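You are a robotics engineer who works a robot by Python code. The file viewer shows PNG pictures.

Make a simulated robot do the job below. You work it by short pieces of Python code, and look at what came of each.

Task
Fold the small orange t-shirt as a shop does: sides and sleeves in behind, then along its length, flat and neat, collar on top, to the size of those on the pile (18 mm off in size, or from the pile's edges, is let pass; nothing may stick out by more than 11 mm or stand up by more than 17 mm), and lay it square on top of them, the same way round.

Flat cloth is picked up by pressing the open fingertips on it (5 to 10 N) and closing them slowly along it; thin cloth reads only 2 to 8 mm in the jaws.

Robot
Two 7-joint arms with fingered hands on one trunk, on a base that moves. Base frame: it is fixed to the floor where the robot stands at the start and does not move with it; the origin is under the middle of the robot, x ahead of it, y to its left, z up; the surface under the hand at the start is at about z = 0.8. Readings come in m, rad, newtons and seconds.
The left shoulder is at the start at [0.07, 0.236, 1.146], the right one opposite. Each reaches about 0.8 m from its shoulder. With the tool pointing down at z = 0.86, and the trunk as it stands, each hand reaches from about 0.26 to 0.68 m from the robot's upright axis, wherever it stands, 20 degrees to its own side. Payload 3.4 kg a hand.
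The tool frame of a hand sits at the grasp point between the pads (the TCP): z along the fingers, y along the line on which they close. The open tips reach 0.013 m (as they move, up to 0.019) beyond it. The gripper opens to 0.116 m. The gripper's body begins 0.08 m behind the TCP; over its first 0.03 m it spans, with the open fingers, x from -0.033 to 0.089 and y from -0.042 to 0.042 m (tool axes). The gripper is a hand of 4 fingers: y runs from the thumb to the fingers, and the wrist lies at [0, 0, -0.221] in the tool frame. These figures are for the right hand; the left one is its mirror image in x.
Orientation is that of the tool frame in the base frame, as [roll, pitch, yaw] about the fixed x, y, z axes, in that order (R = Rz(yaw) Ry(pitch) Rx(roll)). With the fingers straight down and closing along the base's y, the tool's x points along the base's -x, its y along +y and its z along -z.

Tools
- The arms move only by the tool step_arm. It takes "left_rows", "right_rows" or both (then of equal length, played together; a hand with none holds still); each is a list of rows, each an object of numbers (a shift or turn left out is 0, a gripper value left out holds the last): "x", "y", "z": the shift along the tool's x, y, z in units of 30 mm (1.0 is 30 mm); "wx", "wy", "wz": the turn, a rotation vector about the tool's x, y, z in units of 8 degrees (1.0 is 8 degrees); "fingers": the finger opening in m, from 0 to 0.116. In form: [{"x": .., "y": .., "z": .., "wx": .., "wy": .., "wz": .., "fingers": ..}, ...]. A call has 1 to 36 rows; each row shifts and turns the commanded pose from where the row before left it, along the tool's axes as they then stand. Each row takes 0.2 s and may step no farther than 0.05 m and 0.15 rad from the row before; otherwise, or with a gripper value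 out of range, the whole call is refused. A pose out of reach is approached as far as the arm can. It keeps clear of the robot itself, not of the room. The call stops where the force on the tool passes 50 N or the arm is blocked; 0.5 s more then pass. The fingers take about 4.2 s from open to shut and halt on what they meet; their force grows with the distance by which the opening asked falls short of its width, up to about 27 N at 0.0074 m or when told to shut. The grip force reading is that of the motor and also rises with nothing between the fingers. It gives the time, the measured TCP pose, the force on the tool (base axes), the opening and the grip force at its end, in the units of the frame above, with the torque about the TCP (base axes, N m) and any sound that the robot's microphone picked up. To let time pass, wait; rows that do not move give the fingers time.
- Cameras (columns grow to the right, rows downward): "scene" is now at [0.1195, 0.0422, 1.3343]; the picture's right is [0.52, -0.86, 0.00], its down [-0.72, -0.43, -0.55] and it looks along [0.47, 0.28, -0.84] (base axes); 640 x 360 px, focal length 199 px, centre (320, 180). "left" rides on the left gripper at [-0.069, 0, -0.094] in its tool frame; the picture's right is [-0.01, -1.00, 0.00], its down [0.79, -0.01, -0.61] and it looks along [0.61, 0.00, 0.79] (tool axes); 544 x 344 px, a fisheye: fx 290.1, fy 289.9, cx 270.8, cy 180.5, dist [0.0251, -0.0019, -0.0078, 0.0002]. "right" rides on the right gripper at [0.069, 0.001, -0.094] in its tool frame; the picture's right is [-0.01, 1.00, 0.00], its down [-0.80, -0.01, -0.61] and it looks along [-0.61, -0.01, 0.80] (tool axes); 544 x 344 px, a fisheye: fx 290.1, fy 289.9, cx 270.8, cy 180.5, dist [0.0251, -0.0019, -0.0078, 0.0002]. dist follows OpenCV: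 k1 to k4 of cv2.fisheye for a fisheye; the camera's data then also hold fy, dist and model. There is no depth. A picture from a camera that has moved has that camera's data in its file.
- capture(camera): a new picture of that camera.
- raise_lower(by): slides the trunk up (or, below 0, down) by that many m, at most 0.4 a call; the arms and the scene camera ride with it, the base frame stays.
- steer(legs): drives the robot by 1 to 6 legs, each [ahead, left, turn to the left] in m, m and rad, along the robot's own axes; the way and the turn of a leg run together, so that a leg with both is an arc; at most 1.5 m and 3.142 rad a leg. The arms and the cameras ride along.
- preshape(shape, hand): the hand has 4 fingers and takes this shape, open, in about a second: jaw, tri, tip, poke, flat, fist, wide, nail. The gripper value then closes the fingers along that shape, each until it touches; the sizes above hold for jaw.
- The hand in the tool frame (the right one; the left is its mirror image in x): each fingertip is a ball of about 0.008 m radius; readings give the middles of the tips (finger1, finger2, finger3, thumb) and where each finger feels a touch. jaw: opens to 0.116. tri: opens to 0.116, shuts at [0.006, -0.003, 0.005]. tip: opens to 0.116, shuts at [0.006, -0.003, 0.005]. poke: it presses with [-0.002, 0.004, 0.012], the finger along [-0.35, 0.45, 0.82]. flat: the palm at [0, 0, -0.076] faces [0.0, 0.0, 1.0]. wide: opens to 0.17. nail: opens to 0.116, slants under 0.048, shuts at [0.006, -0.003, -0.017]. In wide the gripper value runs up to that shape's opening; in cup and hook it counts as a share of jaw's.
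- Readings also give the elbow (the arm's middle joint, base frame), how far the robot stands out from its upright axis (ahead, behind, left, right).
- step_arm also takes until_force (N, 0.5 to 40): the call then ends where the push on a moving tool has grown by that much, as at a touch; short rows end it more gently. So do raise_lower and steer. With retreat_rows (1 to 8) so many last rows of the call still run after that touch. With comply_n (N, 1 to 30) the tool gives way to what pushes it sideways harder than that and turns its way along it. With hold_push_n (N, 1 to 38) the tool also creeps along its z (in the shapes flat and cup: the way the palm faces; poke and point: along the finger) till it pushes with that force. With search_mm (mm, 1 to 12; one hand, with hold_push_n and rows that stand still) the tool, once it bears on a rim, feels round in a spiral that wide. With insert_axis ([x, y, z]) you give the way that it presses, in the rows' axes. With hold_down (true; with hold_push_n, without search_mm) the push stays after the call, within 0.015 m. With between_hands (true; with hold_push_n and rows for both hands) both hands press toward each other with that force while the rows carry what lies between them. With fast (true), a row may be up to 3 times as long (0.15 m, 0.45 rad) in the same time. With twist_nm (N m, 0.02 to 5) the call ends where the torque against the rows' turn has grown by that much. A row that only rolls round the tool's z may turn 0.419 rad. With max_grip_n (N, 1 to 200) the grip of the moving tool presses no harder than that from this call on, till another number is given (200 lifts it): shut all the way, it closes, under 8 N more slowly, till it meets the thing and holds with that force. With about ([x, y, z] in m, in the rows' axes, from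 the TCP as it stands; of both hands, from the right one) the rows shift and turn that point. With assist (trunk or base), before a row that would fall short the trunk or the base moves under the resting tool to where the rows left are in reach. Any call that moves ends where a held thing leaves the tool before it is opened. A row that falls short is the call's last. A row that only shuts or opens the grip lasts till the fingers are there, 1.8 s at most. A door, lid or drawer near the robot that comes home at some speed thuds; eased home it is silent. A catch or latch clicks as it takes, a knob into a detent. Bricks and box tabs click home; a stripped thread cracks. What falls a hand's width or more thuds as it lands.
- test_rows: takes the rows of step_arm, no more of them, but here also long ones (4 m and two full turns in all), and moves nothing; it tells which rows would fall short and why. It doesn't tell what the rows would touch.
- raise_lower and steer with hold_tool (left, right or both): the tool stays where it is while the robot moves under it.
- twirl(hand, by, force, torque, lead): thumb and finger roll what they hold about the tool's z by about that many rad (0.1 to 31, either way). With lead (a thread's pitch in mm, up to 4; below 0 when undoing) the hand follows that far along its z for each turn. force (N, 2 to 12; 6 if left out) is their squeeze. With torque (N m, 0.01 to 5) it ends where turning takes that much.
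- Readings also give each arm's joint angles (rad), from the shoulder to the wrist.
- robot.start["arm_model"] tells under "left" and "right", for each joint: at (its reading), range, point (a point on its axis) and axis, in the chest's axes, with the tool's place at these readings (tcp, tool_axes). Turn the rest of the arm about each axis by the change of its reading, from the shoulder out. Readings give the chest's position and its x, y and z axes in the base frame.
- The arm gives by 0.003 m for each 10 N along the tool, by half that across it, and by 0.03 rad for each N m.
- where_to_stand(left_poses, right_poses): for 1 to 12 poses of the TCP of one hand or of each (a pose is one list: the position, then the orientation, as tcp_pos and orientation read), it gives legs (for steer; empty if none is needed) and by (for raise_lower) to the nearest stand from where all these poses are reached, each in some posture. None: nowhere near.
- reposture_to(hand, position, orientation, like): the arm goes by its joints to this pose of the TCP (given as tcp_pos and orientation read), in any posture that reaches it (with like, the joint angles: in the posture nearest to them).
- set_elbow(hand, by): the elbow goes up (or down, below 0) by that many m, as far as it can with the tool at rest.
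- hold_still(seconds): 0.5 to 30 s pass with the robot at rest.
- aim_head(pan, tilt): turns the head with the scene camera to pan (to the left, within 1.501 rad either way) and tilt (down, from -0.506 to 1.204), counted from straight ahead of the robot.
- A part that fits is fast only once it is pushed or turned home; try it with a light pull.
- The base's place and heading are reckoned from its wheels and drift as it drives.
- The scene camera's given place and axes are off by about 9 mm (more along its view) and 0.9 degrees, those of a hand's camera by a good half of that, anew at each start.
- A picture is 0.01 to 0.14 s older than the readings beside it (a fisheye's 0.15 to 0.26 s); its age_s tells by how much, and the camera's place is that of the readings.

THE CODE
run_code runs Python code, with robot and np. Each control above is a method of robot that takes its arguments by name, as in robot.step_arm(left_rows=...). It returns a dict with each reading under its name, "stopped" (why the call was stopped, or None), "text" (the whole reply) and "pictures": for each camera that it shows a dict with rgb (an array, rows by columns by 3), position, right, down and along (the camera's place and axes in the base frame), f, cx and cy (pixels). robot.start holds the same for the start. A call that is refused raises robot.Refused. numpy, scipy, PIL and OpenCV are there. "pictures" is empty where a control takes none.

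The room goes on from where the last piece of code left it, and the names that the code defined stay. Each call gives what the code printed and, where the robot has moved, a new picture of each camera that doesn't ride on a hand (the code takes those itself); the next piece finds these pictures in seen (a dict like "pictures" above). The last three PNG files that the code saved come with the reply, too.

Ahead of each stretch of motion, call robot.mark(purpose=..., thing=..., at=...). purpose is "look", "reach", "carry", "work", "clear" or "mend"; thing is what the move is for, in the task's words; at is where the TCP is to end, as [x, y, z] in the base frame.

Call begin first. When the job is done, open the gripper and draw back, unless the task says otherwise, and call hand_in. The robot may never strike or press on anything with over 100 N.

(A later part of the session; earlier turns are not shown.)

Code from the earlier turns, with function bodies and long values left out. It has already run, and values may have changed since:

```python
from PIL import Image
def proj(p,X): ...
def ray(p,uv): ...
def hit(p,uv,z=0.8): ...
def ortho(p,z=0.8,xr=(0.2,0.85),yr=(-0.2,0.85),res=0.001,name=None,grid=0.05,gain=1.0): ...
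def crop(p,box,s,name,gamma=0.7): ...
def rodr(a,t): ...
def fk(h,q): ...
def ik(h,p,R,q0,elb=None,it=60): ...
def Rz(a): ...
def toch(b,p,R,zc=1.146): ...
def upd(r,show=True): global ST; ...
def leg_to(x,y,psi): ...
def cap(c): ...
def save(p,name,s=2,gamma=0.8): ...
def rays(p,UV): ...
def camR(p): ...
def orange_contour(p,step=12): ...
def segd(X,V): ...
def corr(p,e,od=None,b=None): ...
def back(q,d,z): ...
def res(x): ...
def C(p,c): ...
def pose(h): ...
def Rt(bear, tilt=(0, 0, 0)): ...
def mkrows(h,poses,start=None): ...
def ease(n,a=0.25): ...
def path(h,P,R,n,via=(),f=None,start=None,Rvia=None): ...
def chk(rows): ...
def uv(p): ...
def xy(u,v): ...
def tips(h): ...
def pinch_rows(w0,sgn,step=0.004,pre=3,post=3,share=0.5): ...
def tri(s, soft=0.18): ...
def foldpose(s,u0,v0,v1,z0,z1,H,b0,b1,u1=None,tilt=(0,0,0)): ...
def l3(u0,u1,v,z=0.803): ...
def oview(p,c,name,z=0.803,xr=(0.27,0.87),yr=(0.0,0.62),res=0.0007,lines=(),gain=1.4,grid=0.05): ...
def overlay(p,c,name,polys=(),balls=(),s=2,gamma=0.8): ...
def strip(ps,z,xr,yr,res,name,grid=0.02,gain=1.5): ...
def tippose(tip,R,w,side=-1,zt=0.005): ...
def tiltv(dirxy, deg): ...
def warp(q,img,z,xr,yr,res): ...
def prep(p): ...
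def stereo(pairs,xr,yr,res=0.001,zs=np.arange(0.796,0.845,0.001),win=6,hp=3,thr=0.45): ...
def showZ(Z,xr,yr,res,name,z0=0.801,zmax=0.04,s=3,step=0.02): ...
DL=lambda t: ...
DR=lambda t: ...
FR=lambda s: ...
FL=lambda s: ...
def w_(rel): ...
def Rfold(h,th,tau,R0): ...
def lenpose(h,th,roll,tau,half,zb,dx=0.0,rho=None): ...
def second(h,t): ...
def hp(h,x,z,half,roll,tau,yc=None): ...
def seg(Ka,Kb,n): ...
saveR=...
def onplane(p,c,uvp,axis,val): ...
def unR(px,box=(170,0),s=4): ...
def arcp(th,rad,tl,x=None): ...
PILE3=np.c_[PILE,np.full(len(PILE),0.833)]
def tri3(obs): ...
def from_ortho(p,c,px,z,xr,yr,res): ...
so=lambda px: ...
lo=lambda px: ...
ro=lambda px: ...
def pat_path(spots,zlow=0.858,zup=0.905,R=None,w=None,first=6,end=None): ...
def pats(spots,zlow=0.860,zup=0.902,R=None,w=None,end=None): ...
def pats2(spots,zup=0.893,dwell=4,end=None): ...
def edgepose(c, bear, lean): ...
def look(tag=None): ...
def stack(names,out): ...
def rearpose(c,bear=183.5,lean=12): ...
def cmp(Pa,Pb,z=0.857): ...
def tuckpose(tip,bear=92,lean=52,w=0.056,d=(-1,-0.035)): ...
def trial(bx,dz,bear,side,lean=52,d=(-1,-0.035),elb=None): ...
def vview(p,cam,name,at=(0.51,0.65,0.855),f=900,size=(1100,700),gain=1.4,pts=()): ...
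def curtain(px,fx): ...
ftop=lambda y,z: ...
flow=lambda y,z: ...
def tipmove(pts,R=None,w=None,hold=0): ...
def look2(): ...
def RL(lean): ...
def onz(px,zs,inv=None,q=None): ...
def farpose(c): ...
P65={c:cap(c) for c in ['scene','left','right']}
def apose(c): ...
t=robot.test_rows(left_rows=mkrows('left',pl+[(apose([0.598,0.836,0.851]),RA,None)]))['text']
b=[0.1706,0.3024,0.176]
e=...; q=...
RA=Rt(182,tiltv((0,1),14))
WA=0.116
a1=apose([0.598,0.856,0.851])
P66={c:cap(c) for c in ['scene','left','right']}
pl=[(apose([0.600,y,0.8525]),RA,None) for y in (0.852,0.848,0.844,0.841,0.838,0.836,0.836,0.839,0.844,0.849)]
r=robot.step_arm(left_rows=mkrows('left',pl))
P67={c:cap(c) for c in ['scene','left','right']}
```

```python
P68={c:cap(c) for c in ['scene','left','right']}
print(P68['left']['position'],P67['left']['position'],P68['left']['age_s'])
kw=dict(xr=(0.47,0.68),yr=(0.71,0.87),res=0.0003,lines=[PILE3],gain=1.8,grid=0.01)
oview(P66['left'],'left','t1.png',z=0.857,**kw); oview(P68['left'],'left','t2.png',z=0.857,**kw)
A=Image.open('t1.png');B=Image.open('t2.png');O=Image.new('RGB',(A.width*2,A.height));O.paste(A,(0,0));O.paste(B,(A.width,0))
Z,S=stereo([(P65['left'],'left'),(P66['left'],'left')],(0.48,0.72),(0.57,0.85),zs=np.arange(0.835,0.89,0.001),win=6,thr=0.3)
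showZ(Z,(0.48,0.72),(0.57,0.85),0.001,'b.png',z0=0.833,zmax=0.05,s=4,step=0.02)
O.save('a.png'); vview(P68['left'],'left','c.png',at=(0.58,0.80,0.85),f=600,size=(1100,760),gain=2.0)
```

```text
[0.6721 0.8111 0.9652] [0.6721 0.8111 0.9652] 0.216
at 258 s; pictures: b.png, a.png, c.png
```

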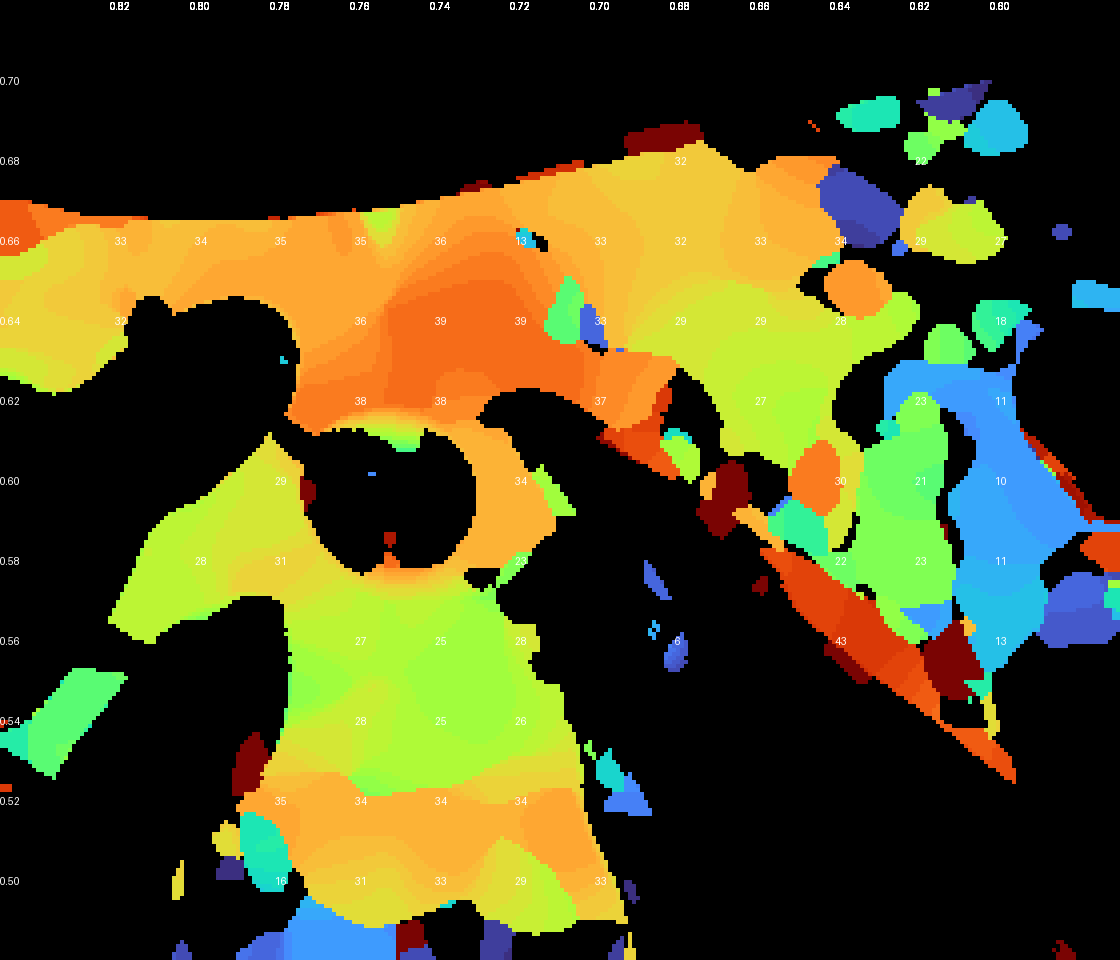

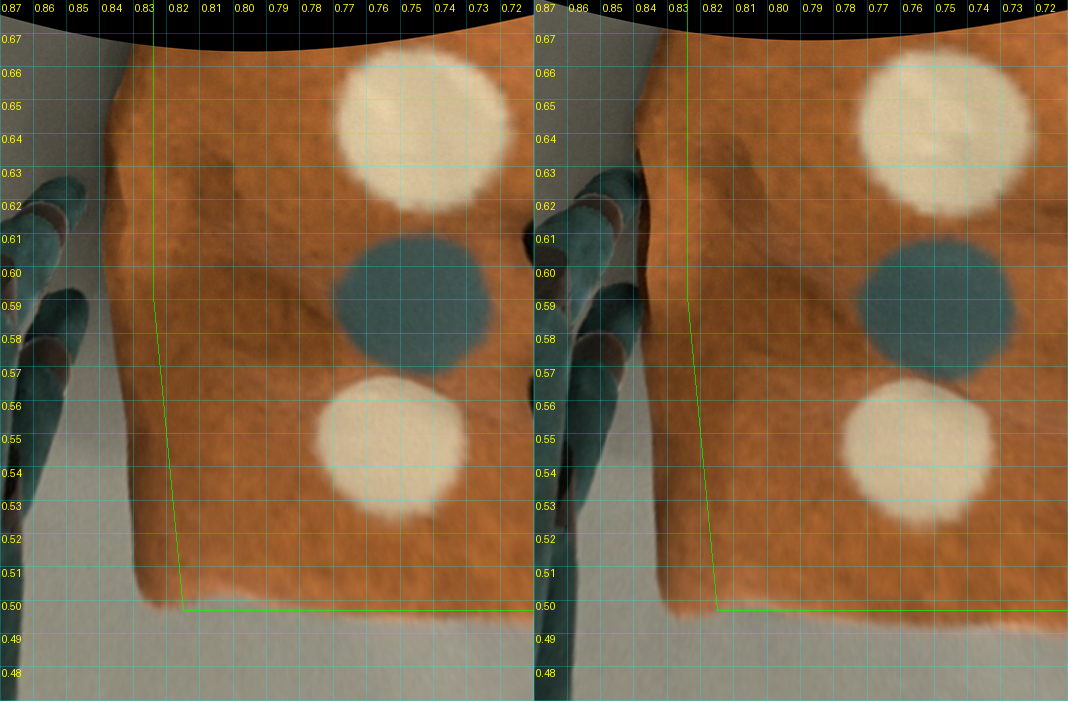

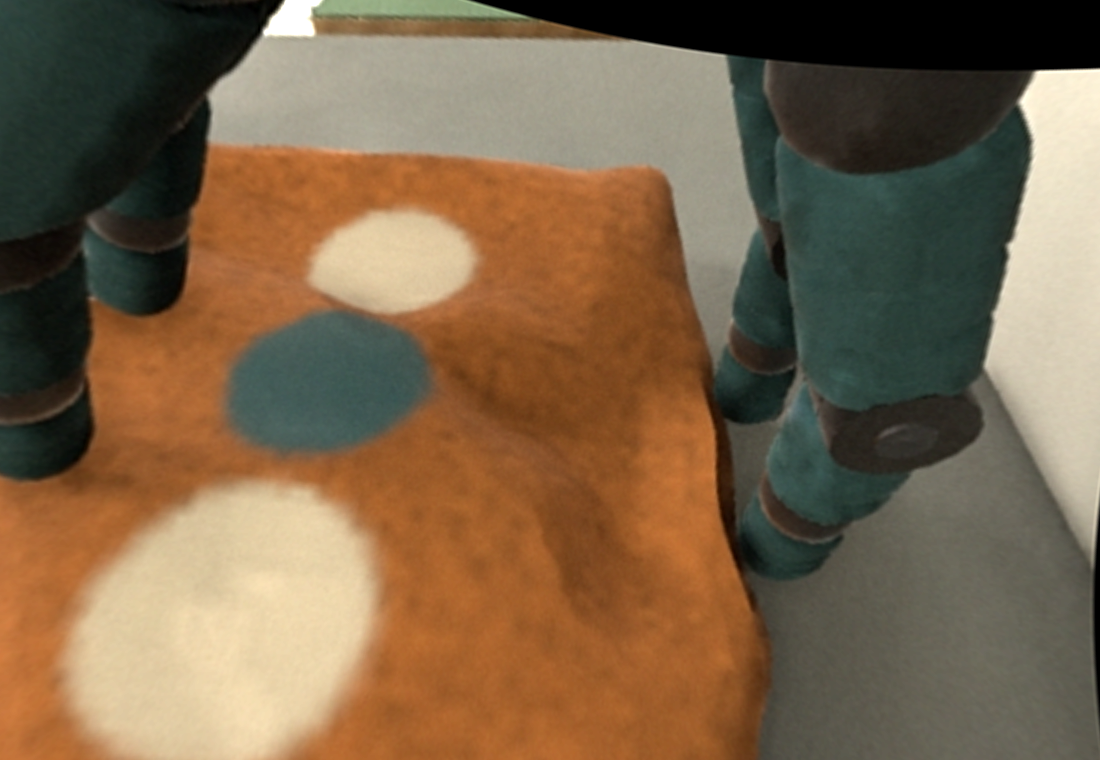

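```python
p0,R0=pose('left'); Rp=Rt(182)
pl=[(p0+[0,0.004,0.008],R0,0.116),(p0+[0,0.005,0.022],R0,0.116)]
seg1=path('left',[0.632,0.735,0.897],Rp,13,via=[[0.612,0.775,0.912]],start=(pl[-1][0],R0))
pl+=[(P,Q,float(max(0.03,0.116-0.0066*(k+1)))) for k,(P,Q,_) in enumerate(seg1)]
def pat(c,zl=0.8625): return [(np.array([*c,z]),Rp,None) for z in [0.886,zl+0.012,zl+0.004]+[zl]*4+[zl+0.012,0.889]]
pl+=pat((0.632,0.735))
rowsA=mkrows('left',pl); print(len(rowsA),chk(rowsA))
robot.mark(purpose='work',thing='top of the folded orange t-shirt (pat flat)',at=[0.632,0.735,0.8625])
r=robot.step_arm(left_rows=rowsA); upd(r); print(r['stopped'])
pl=[(np.array([0.632+(0.549-0.632)*t,0.735+(0.672-0.735)*t,0.896+0.004*np.sin(np.pi*t)]),Rp,None) for t in (0.15,0.42,0.7,0.92)]+pat((0.549,0.672))
pl+=path('left',[0.535,0.69,0.96],Rp,5,start=(pl[-1][0],Rp),f=0.055)
pl+=[(pl[-1][0],Rp,0.06)]
robot.mark(purpose='work',thing='top of the folded orange t-shirt (pat flat)',at=[0.549,0.672,0.8625])
r=robot.step_arm(left_rows=mkrows('left',pl)); upd(r); print(r['stopped'])
P69={c:cap(c) for c in ['scene','left','right']}
oview(P69['left'],'left','a.png',z=0.855,xr=(0.47,0.61),yr=(0.55,0.86),res=0.00025,lines=[PILE3],gain=1.6,grid=0.01)
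oview(P69['scene'],'scene','b.png',z=0.855,xr=(0.44,0.76),yr=(0.5,0.88),res=0.0004,lines=[PILE3],gain=2.0,grid=0.02)
saveR(P65['right'],'t3.png',(235,115,355,175),9); saveR(P69['right'],'t4.png',(235,115,355,175),9); stack(['t3.png','t4.png'],'c.png')
Image.open('a.png').save('a.png'); Image.open('b.png').save('b.png'); Image.open('c.png').save('c.png')
```

```text
24 (np.float64(0.014499999999999957), np.float64(0.024654285613623914))
t 263.8 stopped None base [0.1706, 0.3025, 0.176] chest [0.1732, 0.3021, 1.1482]
  left [0.6323, 0.7351, 0.8886] [3.138, 0.005, -3.105] F [-0.3, 0.1, -0.7] w 0.0296 gf 0.1 q [1.623, 0.984, -1.759, 1.442, -1.529, 1.424, -1.264]
  right [0.5611, 0.0633, 0.9407] [-3.117, 0.663, -1.524] F [-0.7, 1.1, 1.6] w 0.1154 gf 0.1 q [0.909, 1.894, -1.131, 2.176, -0.846, 1.054, 0.192]
None
t 267.9 stopped None base [0.1706, 0.3024, 0.176] chest [0.1727, 0.3021, 1.1483]
  left [0.5347, 0.6902, 0.96] [-3.142, -0.004, -3.105] F [-0.4, 0.1, -0.5] w 0.0592 gf 0.1 q [1.773, 1.274, -1.693, 1.974, -1.487, 1.616, -1.018]
  right [0.5611, 0.0634, 0.9406] [-3.117, 0.663, -1.524] F [-0.9, 0.9, 1.7] w 0.1154 gf 0.0 q [0.908, 1.892, -1.131, 2.175, -0.846, 1.054, 0.194]
None
at 268 s; pictures: scene, a.png, b.png, c.png
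```

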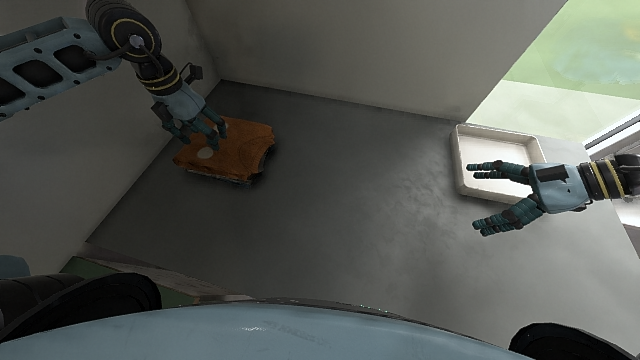

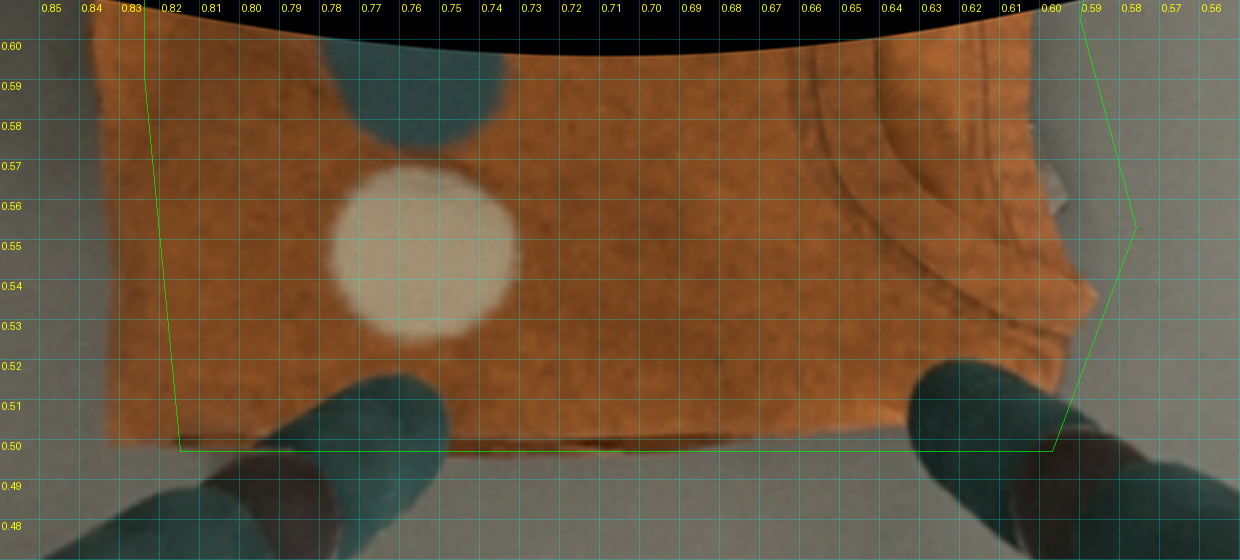

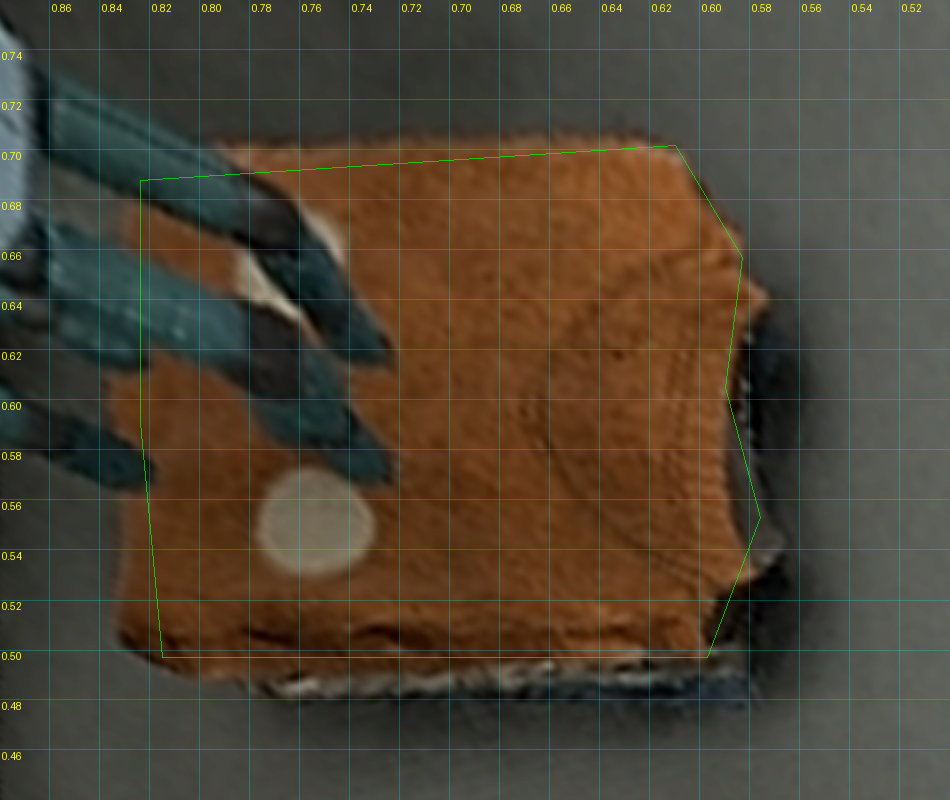

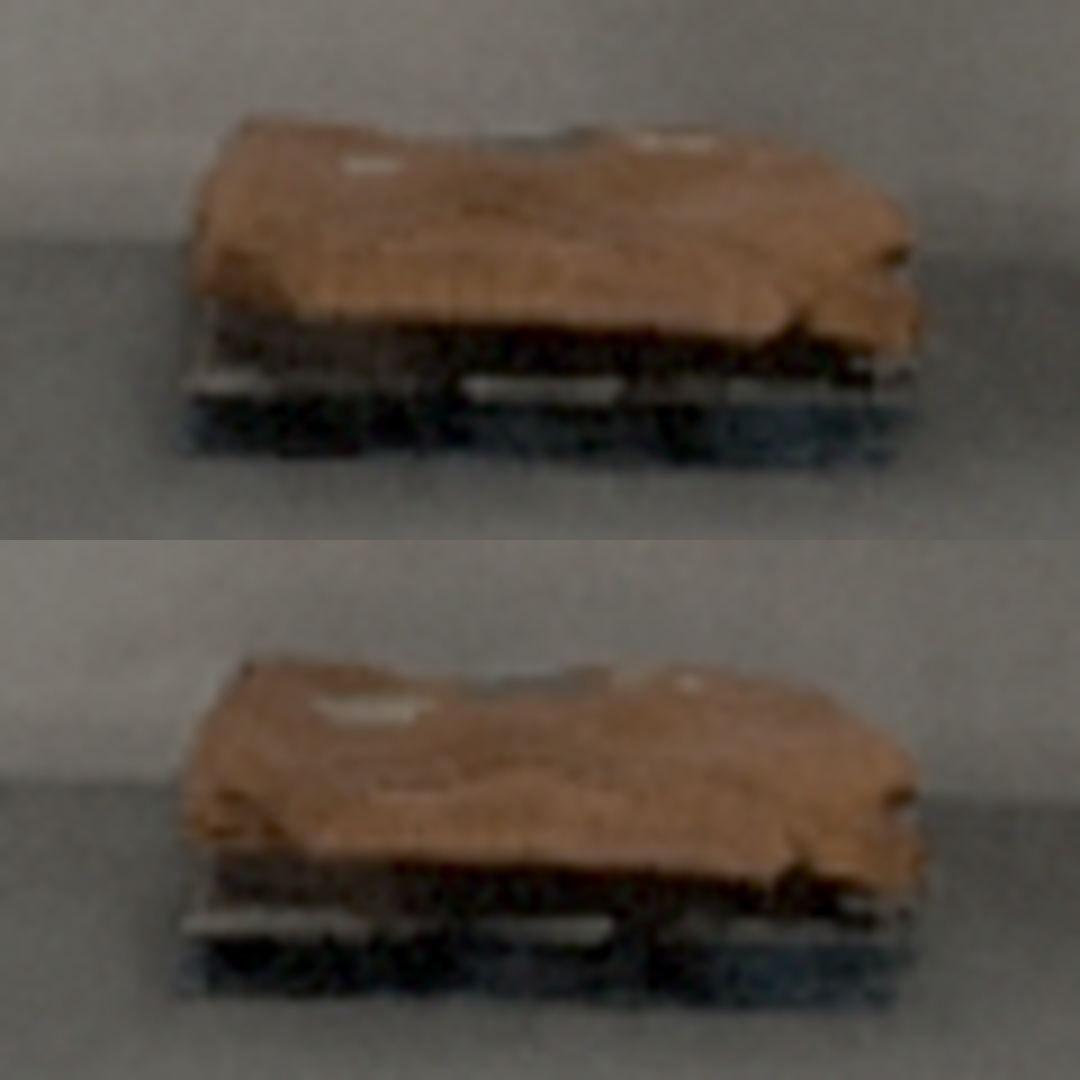

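```python
pl=path('left',[0.61,0.50,1.04],Rt(182),11,via=[[0.555,0.63,1.005]],f=0.116)
pl+=[(pl[-1][0],pl[-1][1],0.116)]
rows=mkrows('left',pl); t=robot.test_rows(left_rows=rows)['text']; print(t[:60],chk(rows)); assert t.startswith('every')
robot.mark(purpose='clear',thing='pile with the orange t-shirt',at=[0.61,0.50,1.04])
r=robot.step_arm(left_rows=rows); upd(r); print(r['stopped'])
P70={c:cap(c) for c in ['scene','left','right']}
Z,S=stereo([(P70['left'],'left'),(P69['left'],'left'),(P70['scene'],'scene')],(0.48,0.72),(0.57,0.85),zs=np.arange(0.835,0.89,0.001),win=8,hp=4,thr=0.25)
showZ(Z,(0.48,0.72),(0.57,0.85),0.001,'b.png',z0=0.833,zmax=0.05,s=4,step=0.02)
oview(P70['scene'],'scene','a.png',z=0.855,xr=(0.44,0.76),yr=(0.5,0.88),res=0.0004,lines=[PILE3],gain=2.0,grid=0.02)
vview(P70['left'],'left','c.png',at=(0.60,0.70,0.85),f=1100,size=(1100,760),gain=1.8)
```

```text
every row is in reach
left fingertips at the last pose, as n (np.float64(0.026698360283328188), np.float64(0.0005144209837571311))
t 271.3 stopped None base [0.1706, 0.3025, 0.176] chest [0.1733, 0.3015, 1.1484]
  left [0.6092, 0.5003, 1.0404] [-3.14, 0.002, -3.105] F [-0.3, 0.8, 0.3] w 0.1159 gf 0.1 q [1.894, 0.616, -1.62, 1.688, -1.295, 1.672, -0.634]
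  right [0.5612, 0.0628, 0.9404] [-3.117, 0.663, -1.524] F [-0.6, 1.2, 1.6] w 0.1154 gf 0.1 q [0.909, 1.894, -1.131, 2.176, -0.846, 1.052, 0.192]
None
at 271 s; pictures: scene, b.png, a.png, c.png
```

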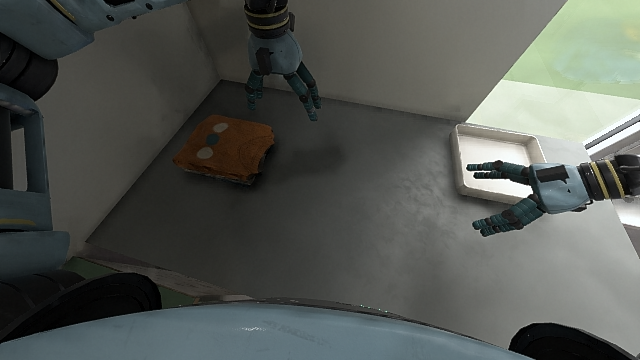

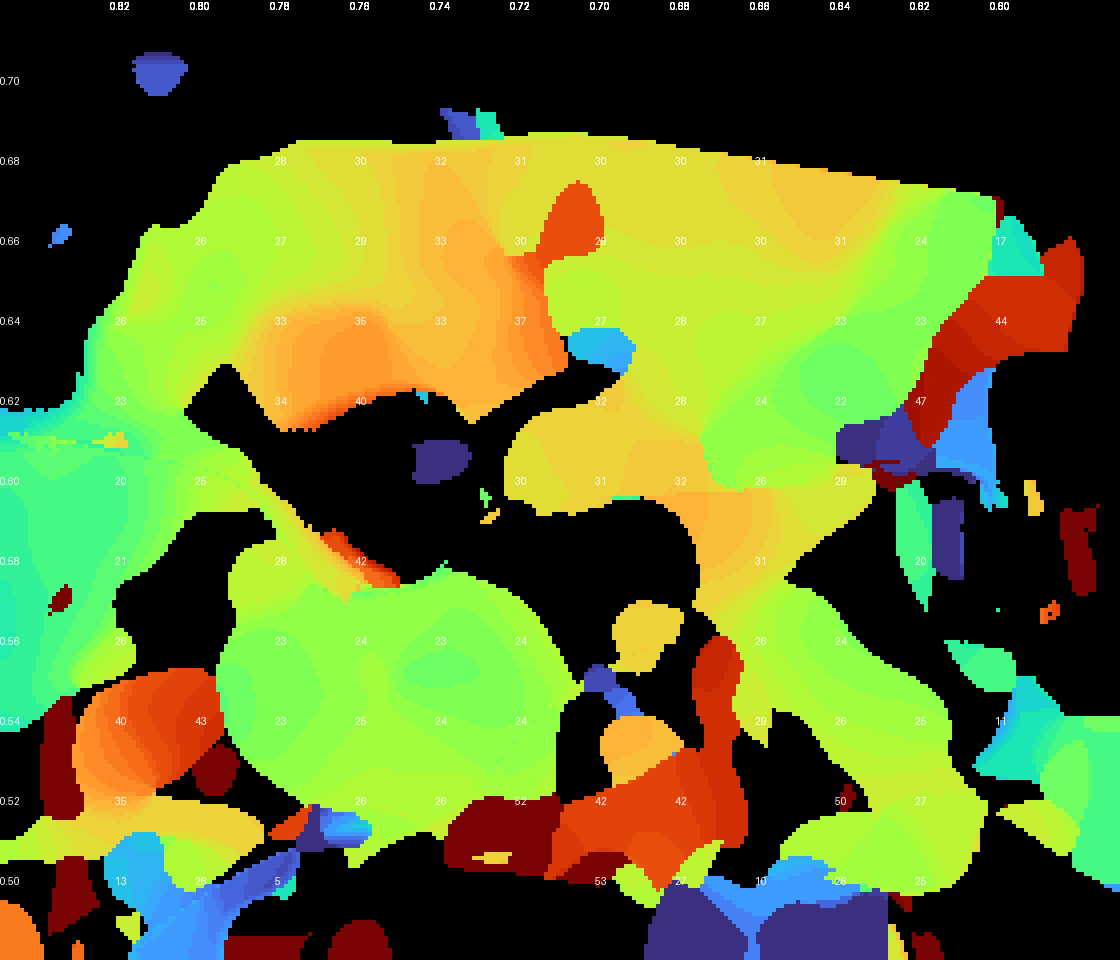

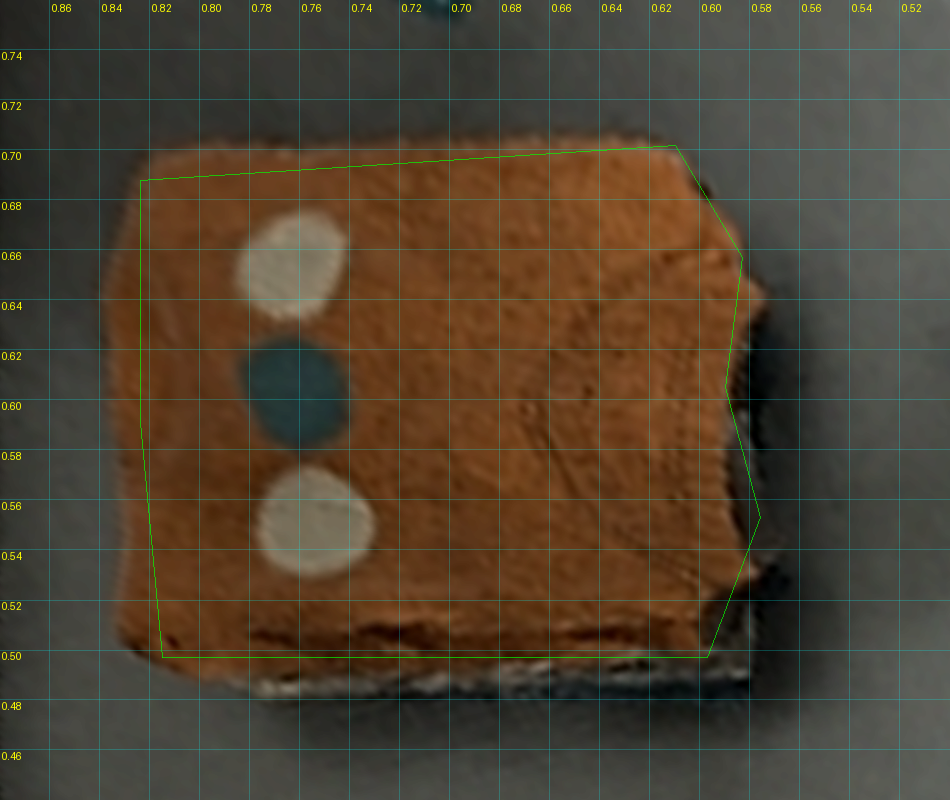

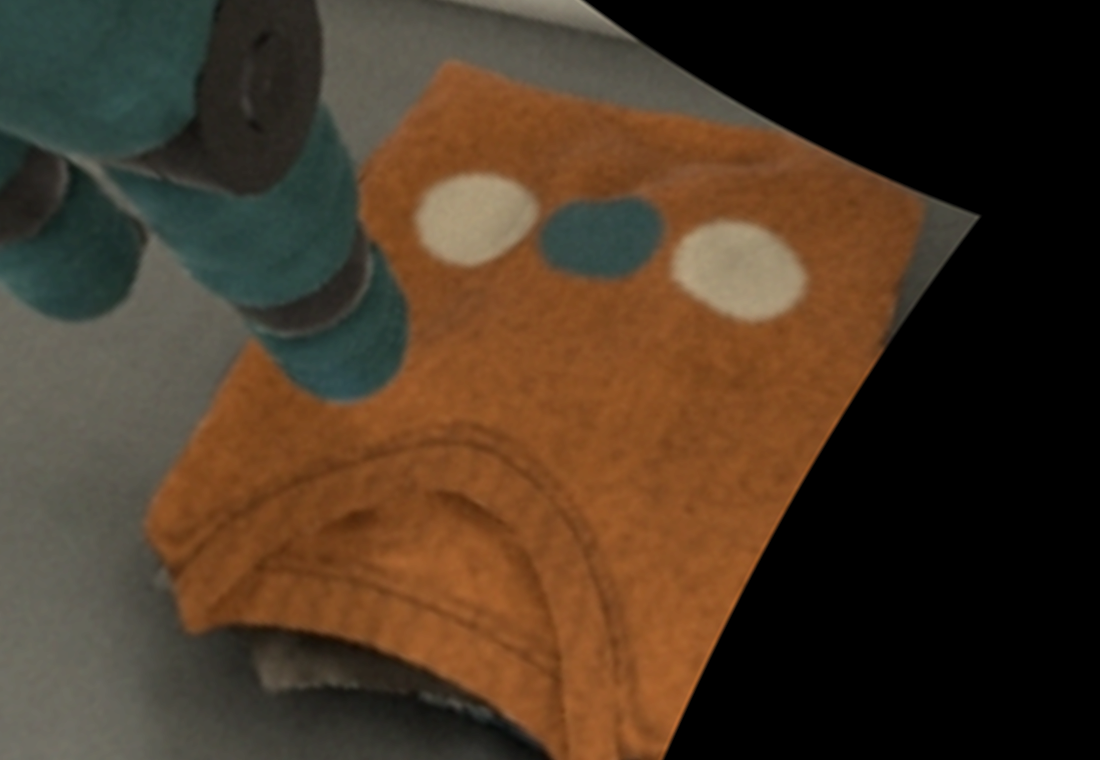

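Request:
hand_in()

```text
Handed in.
```

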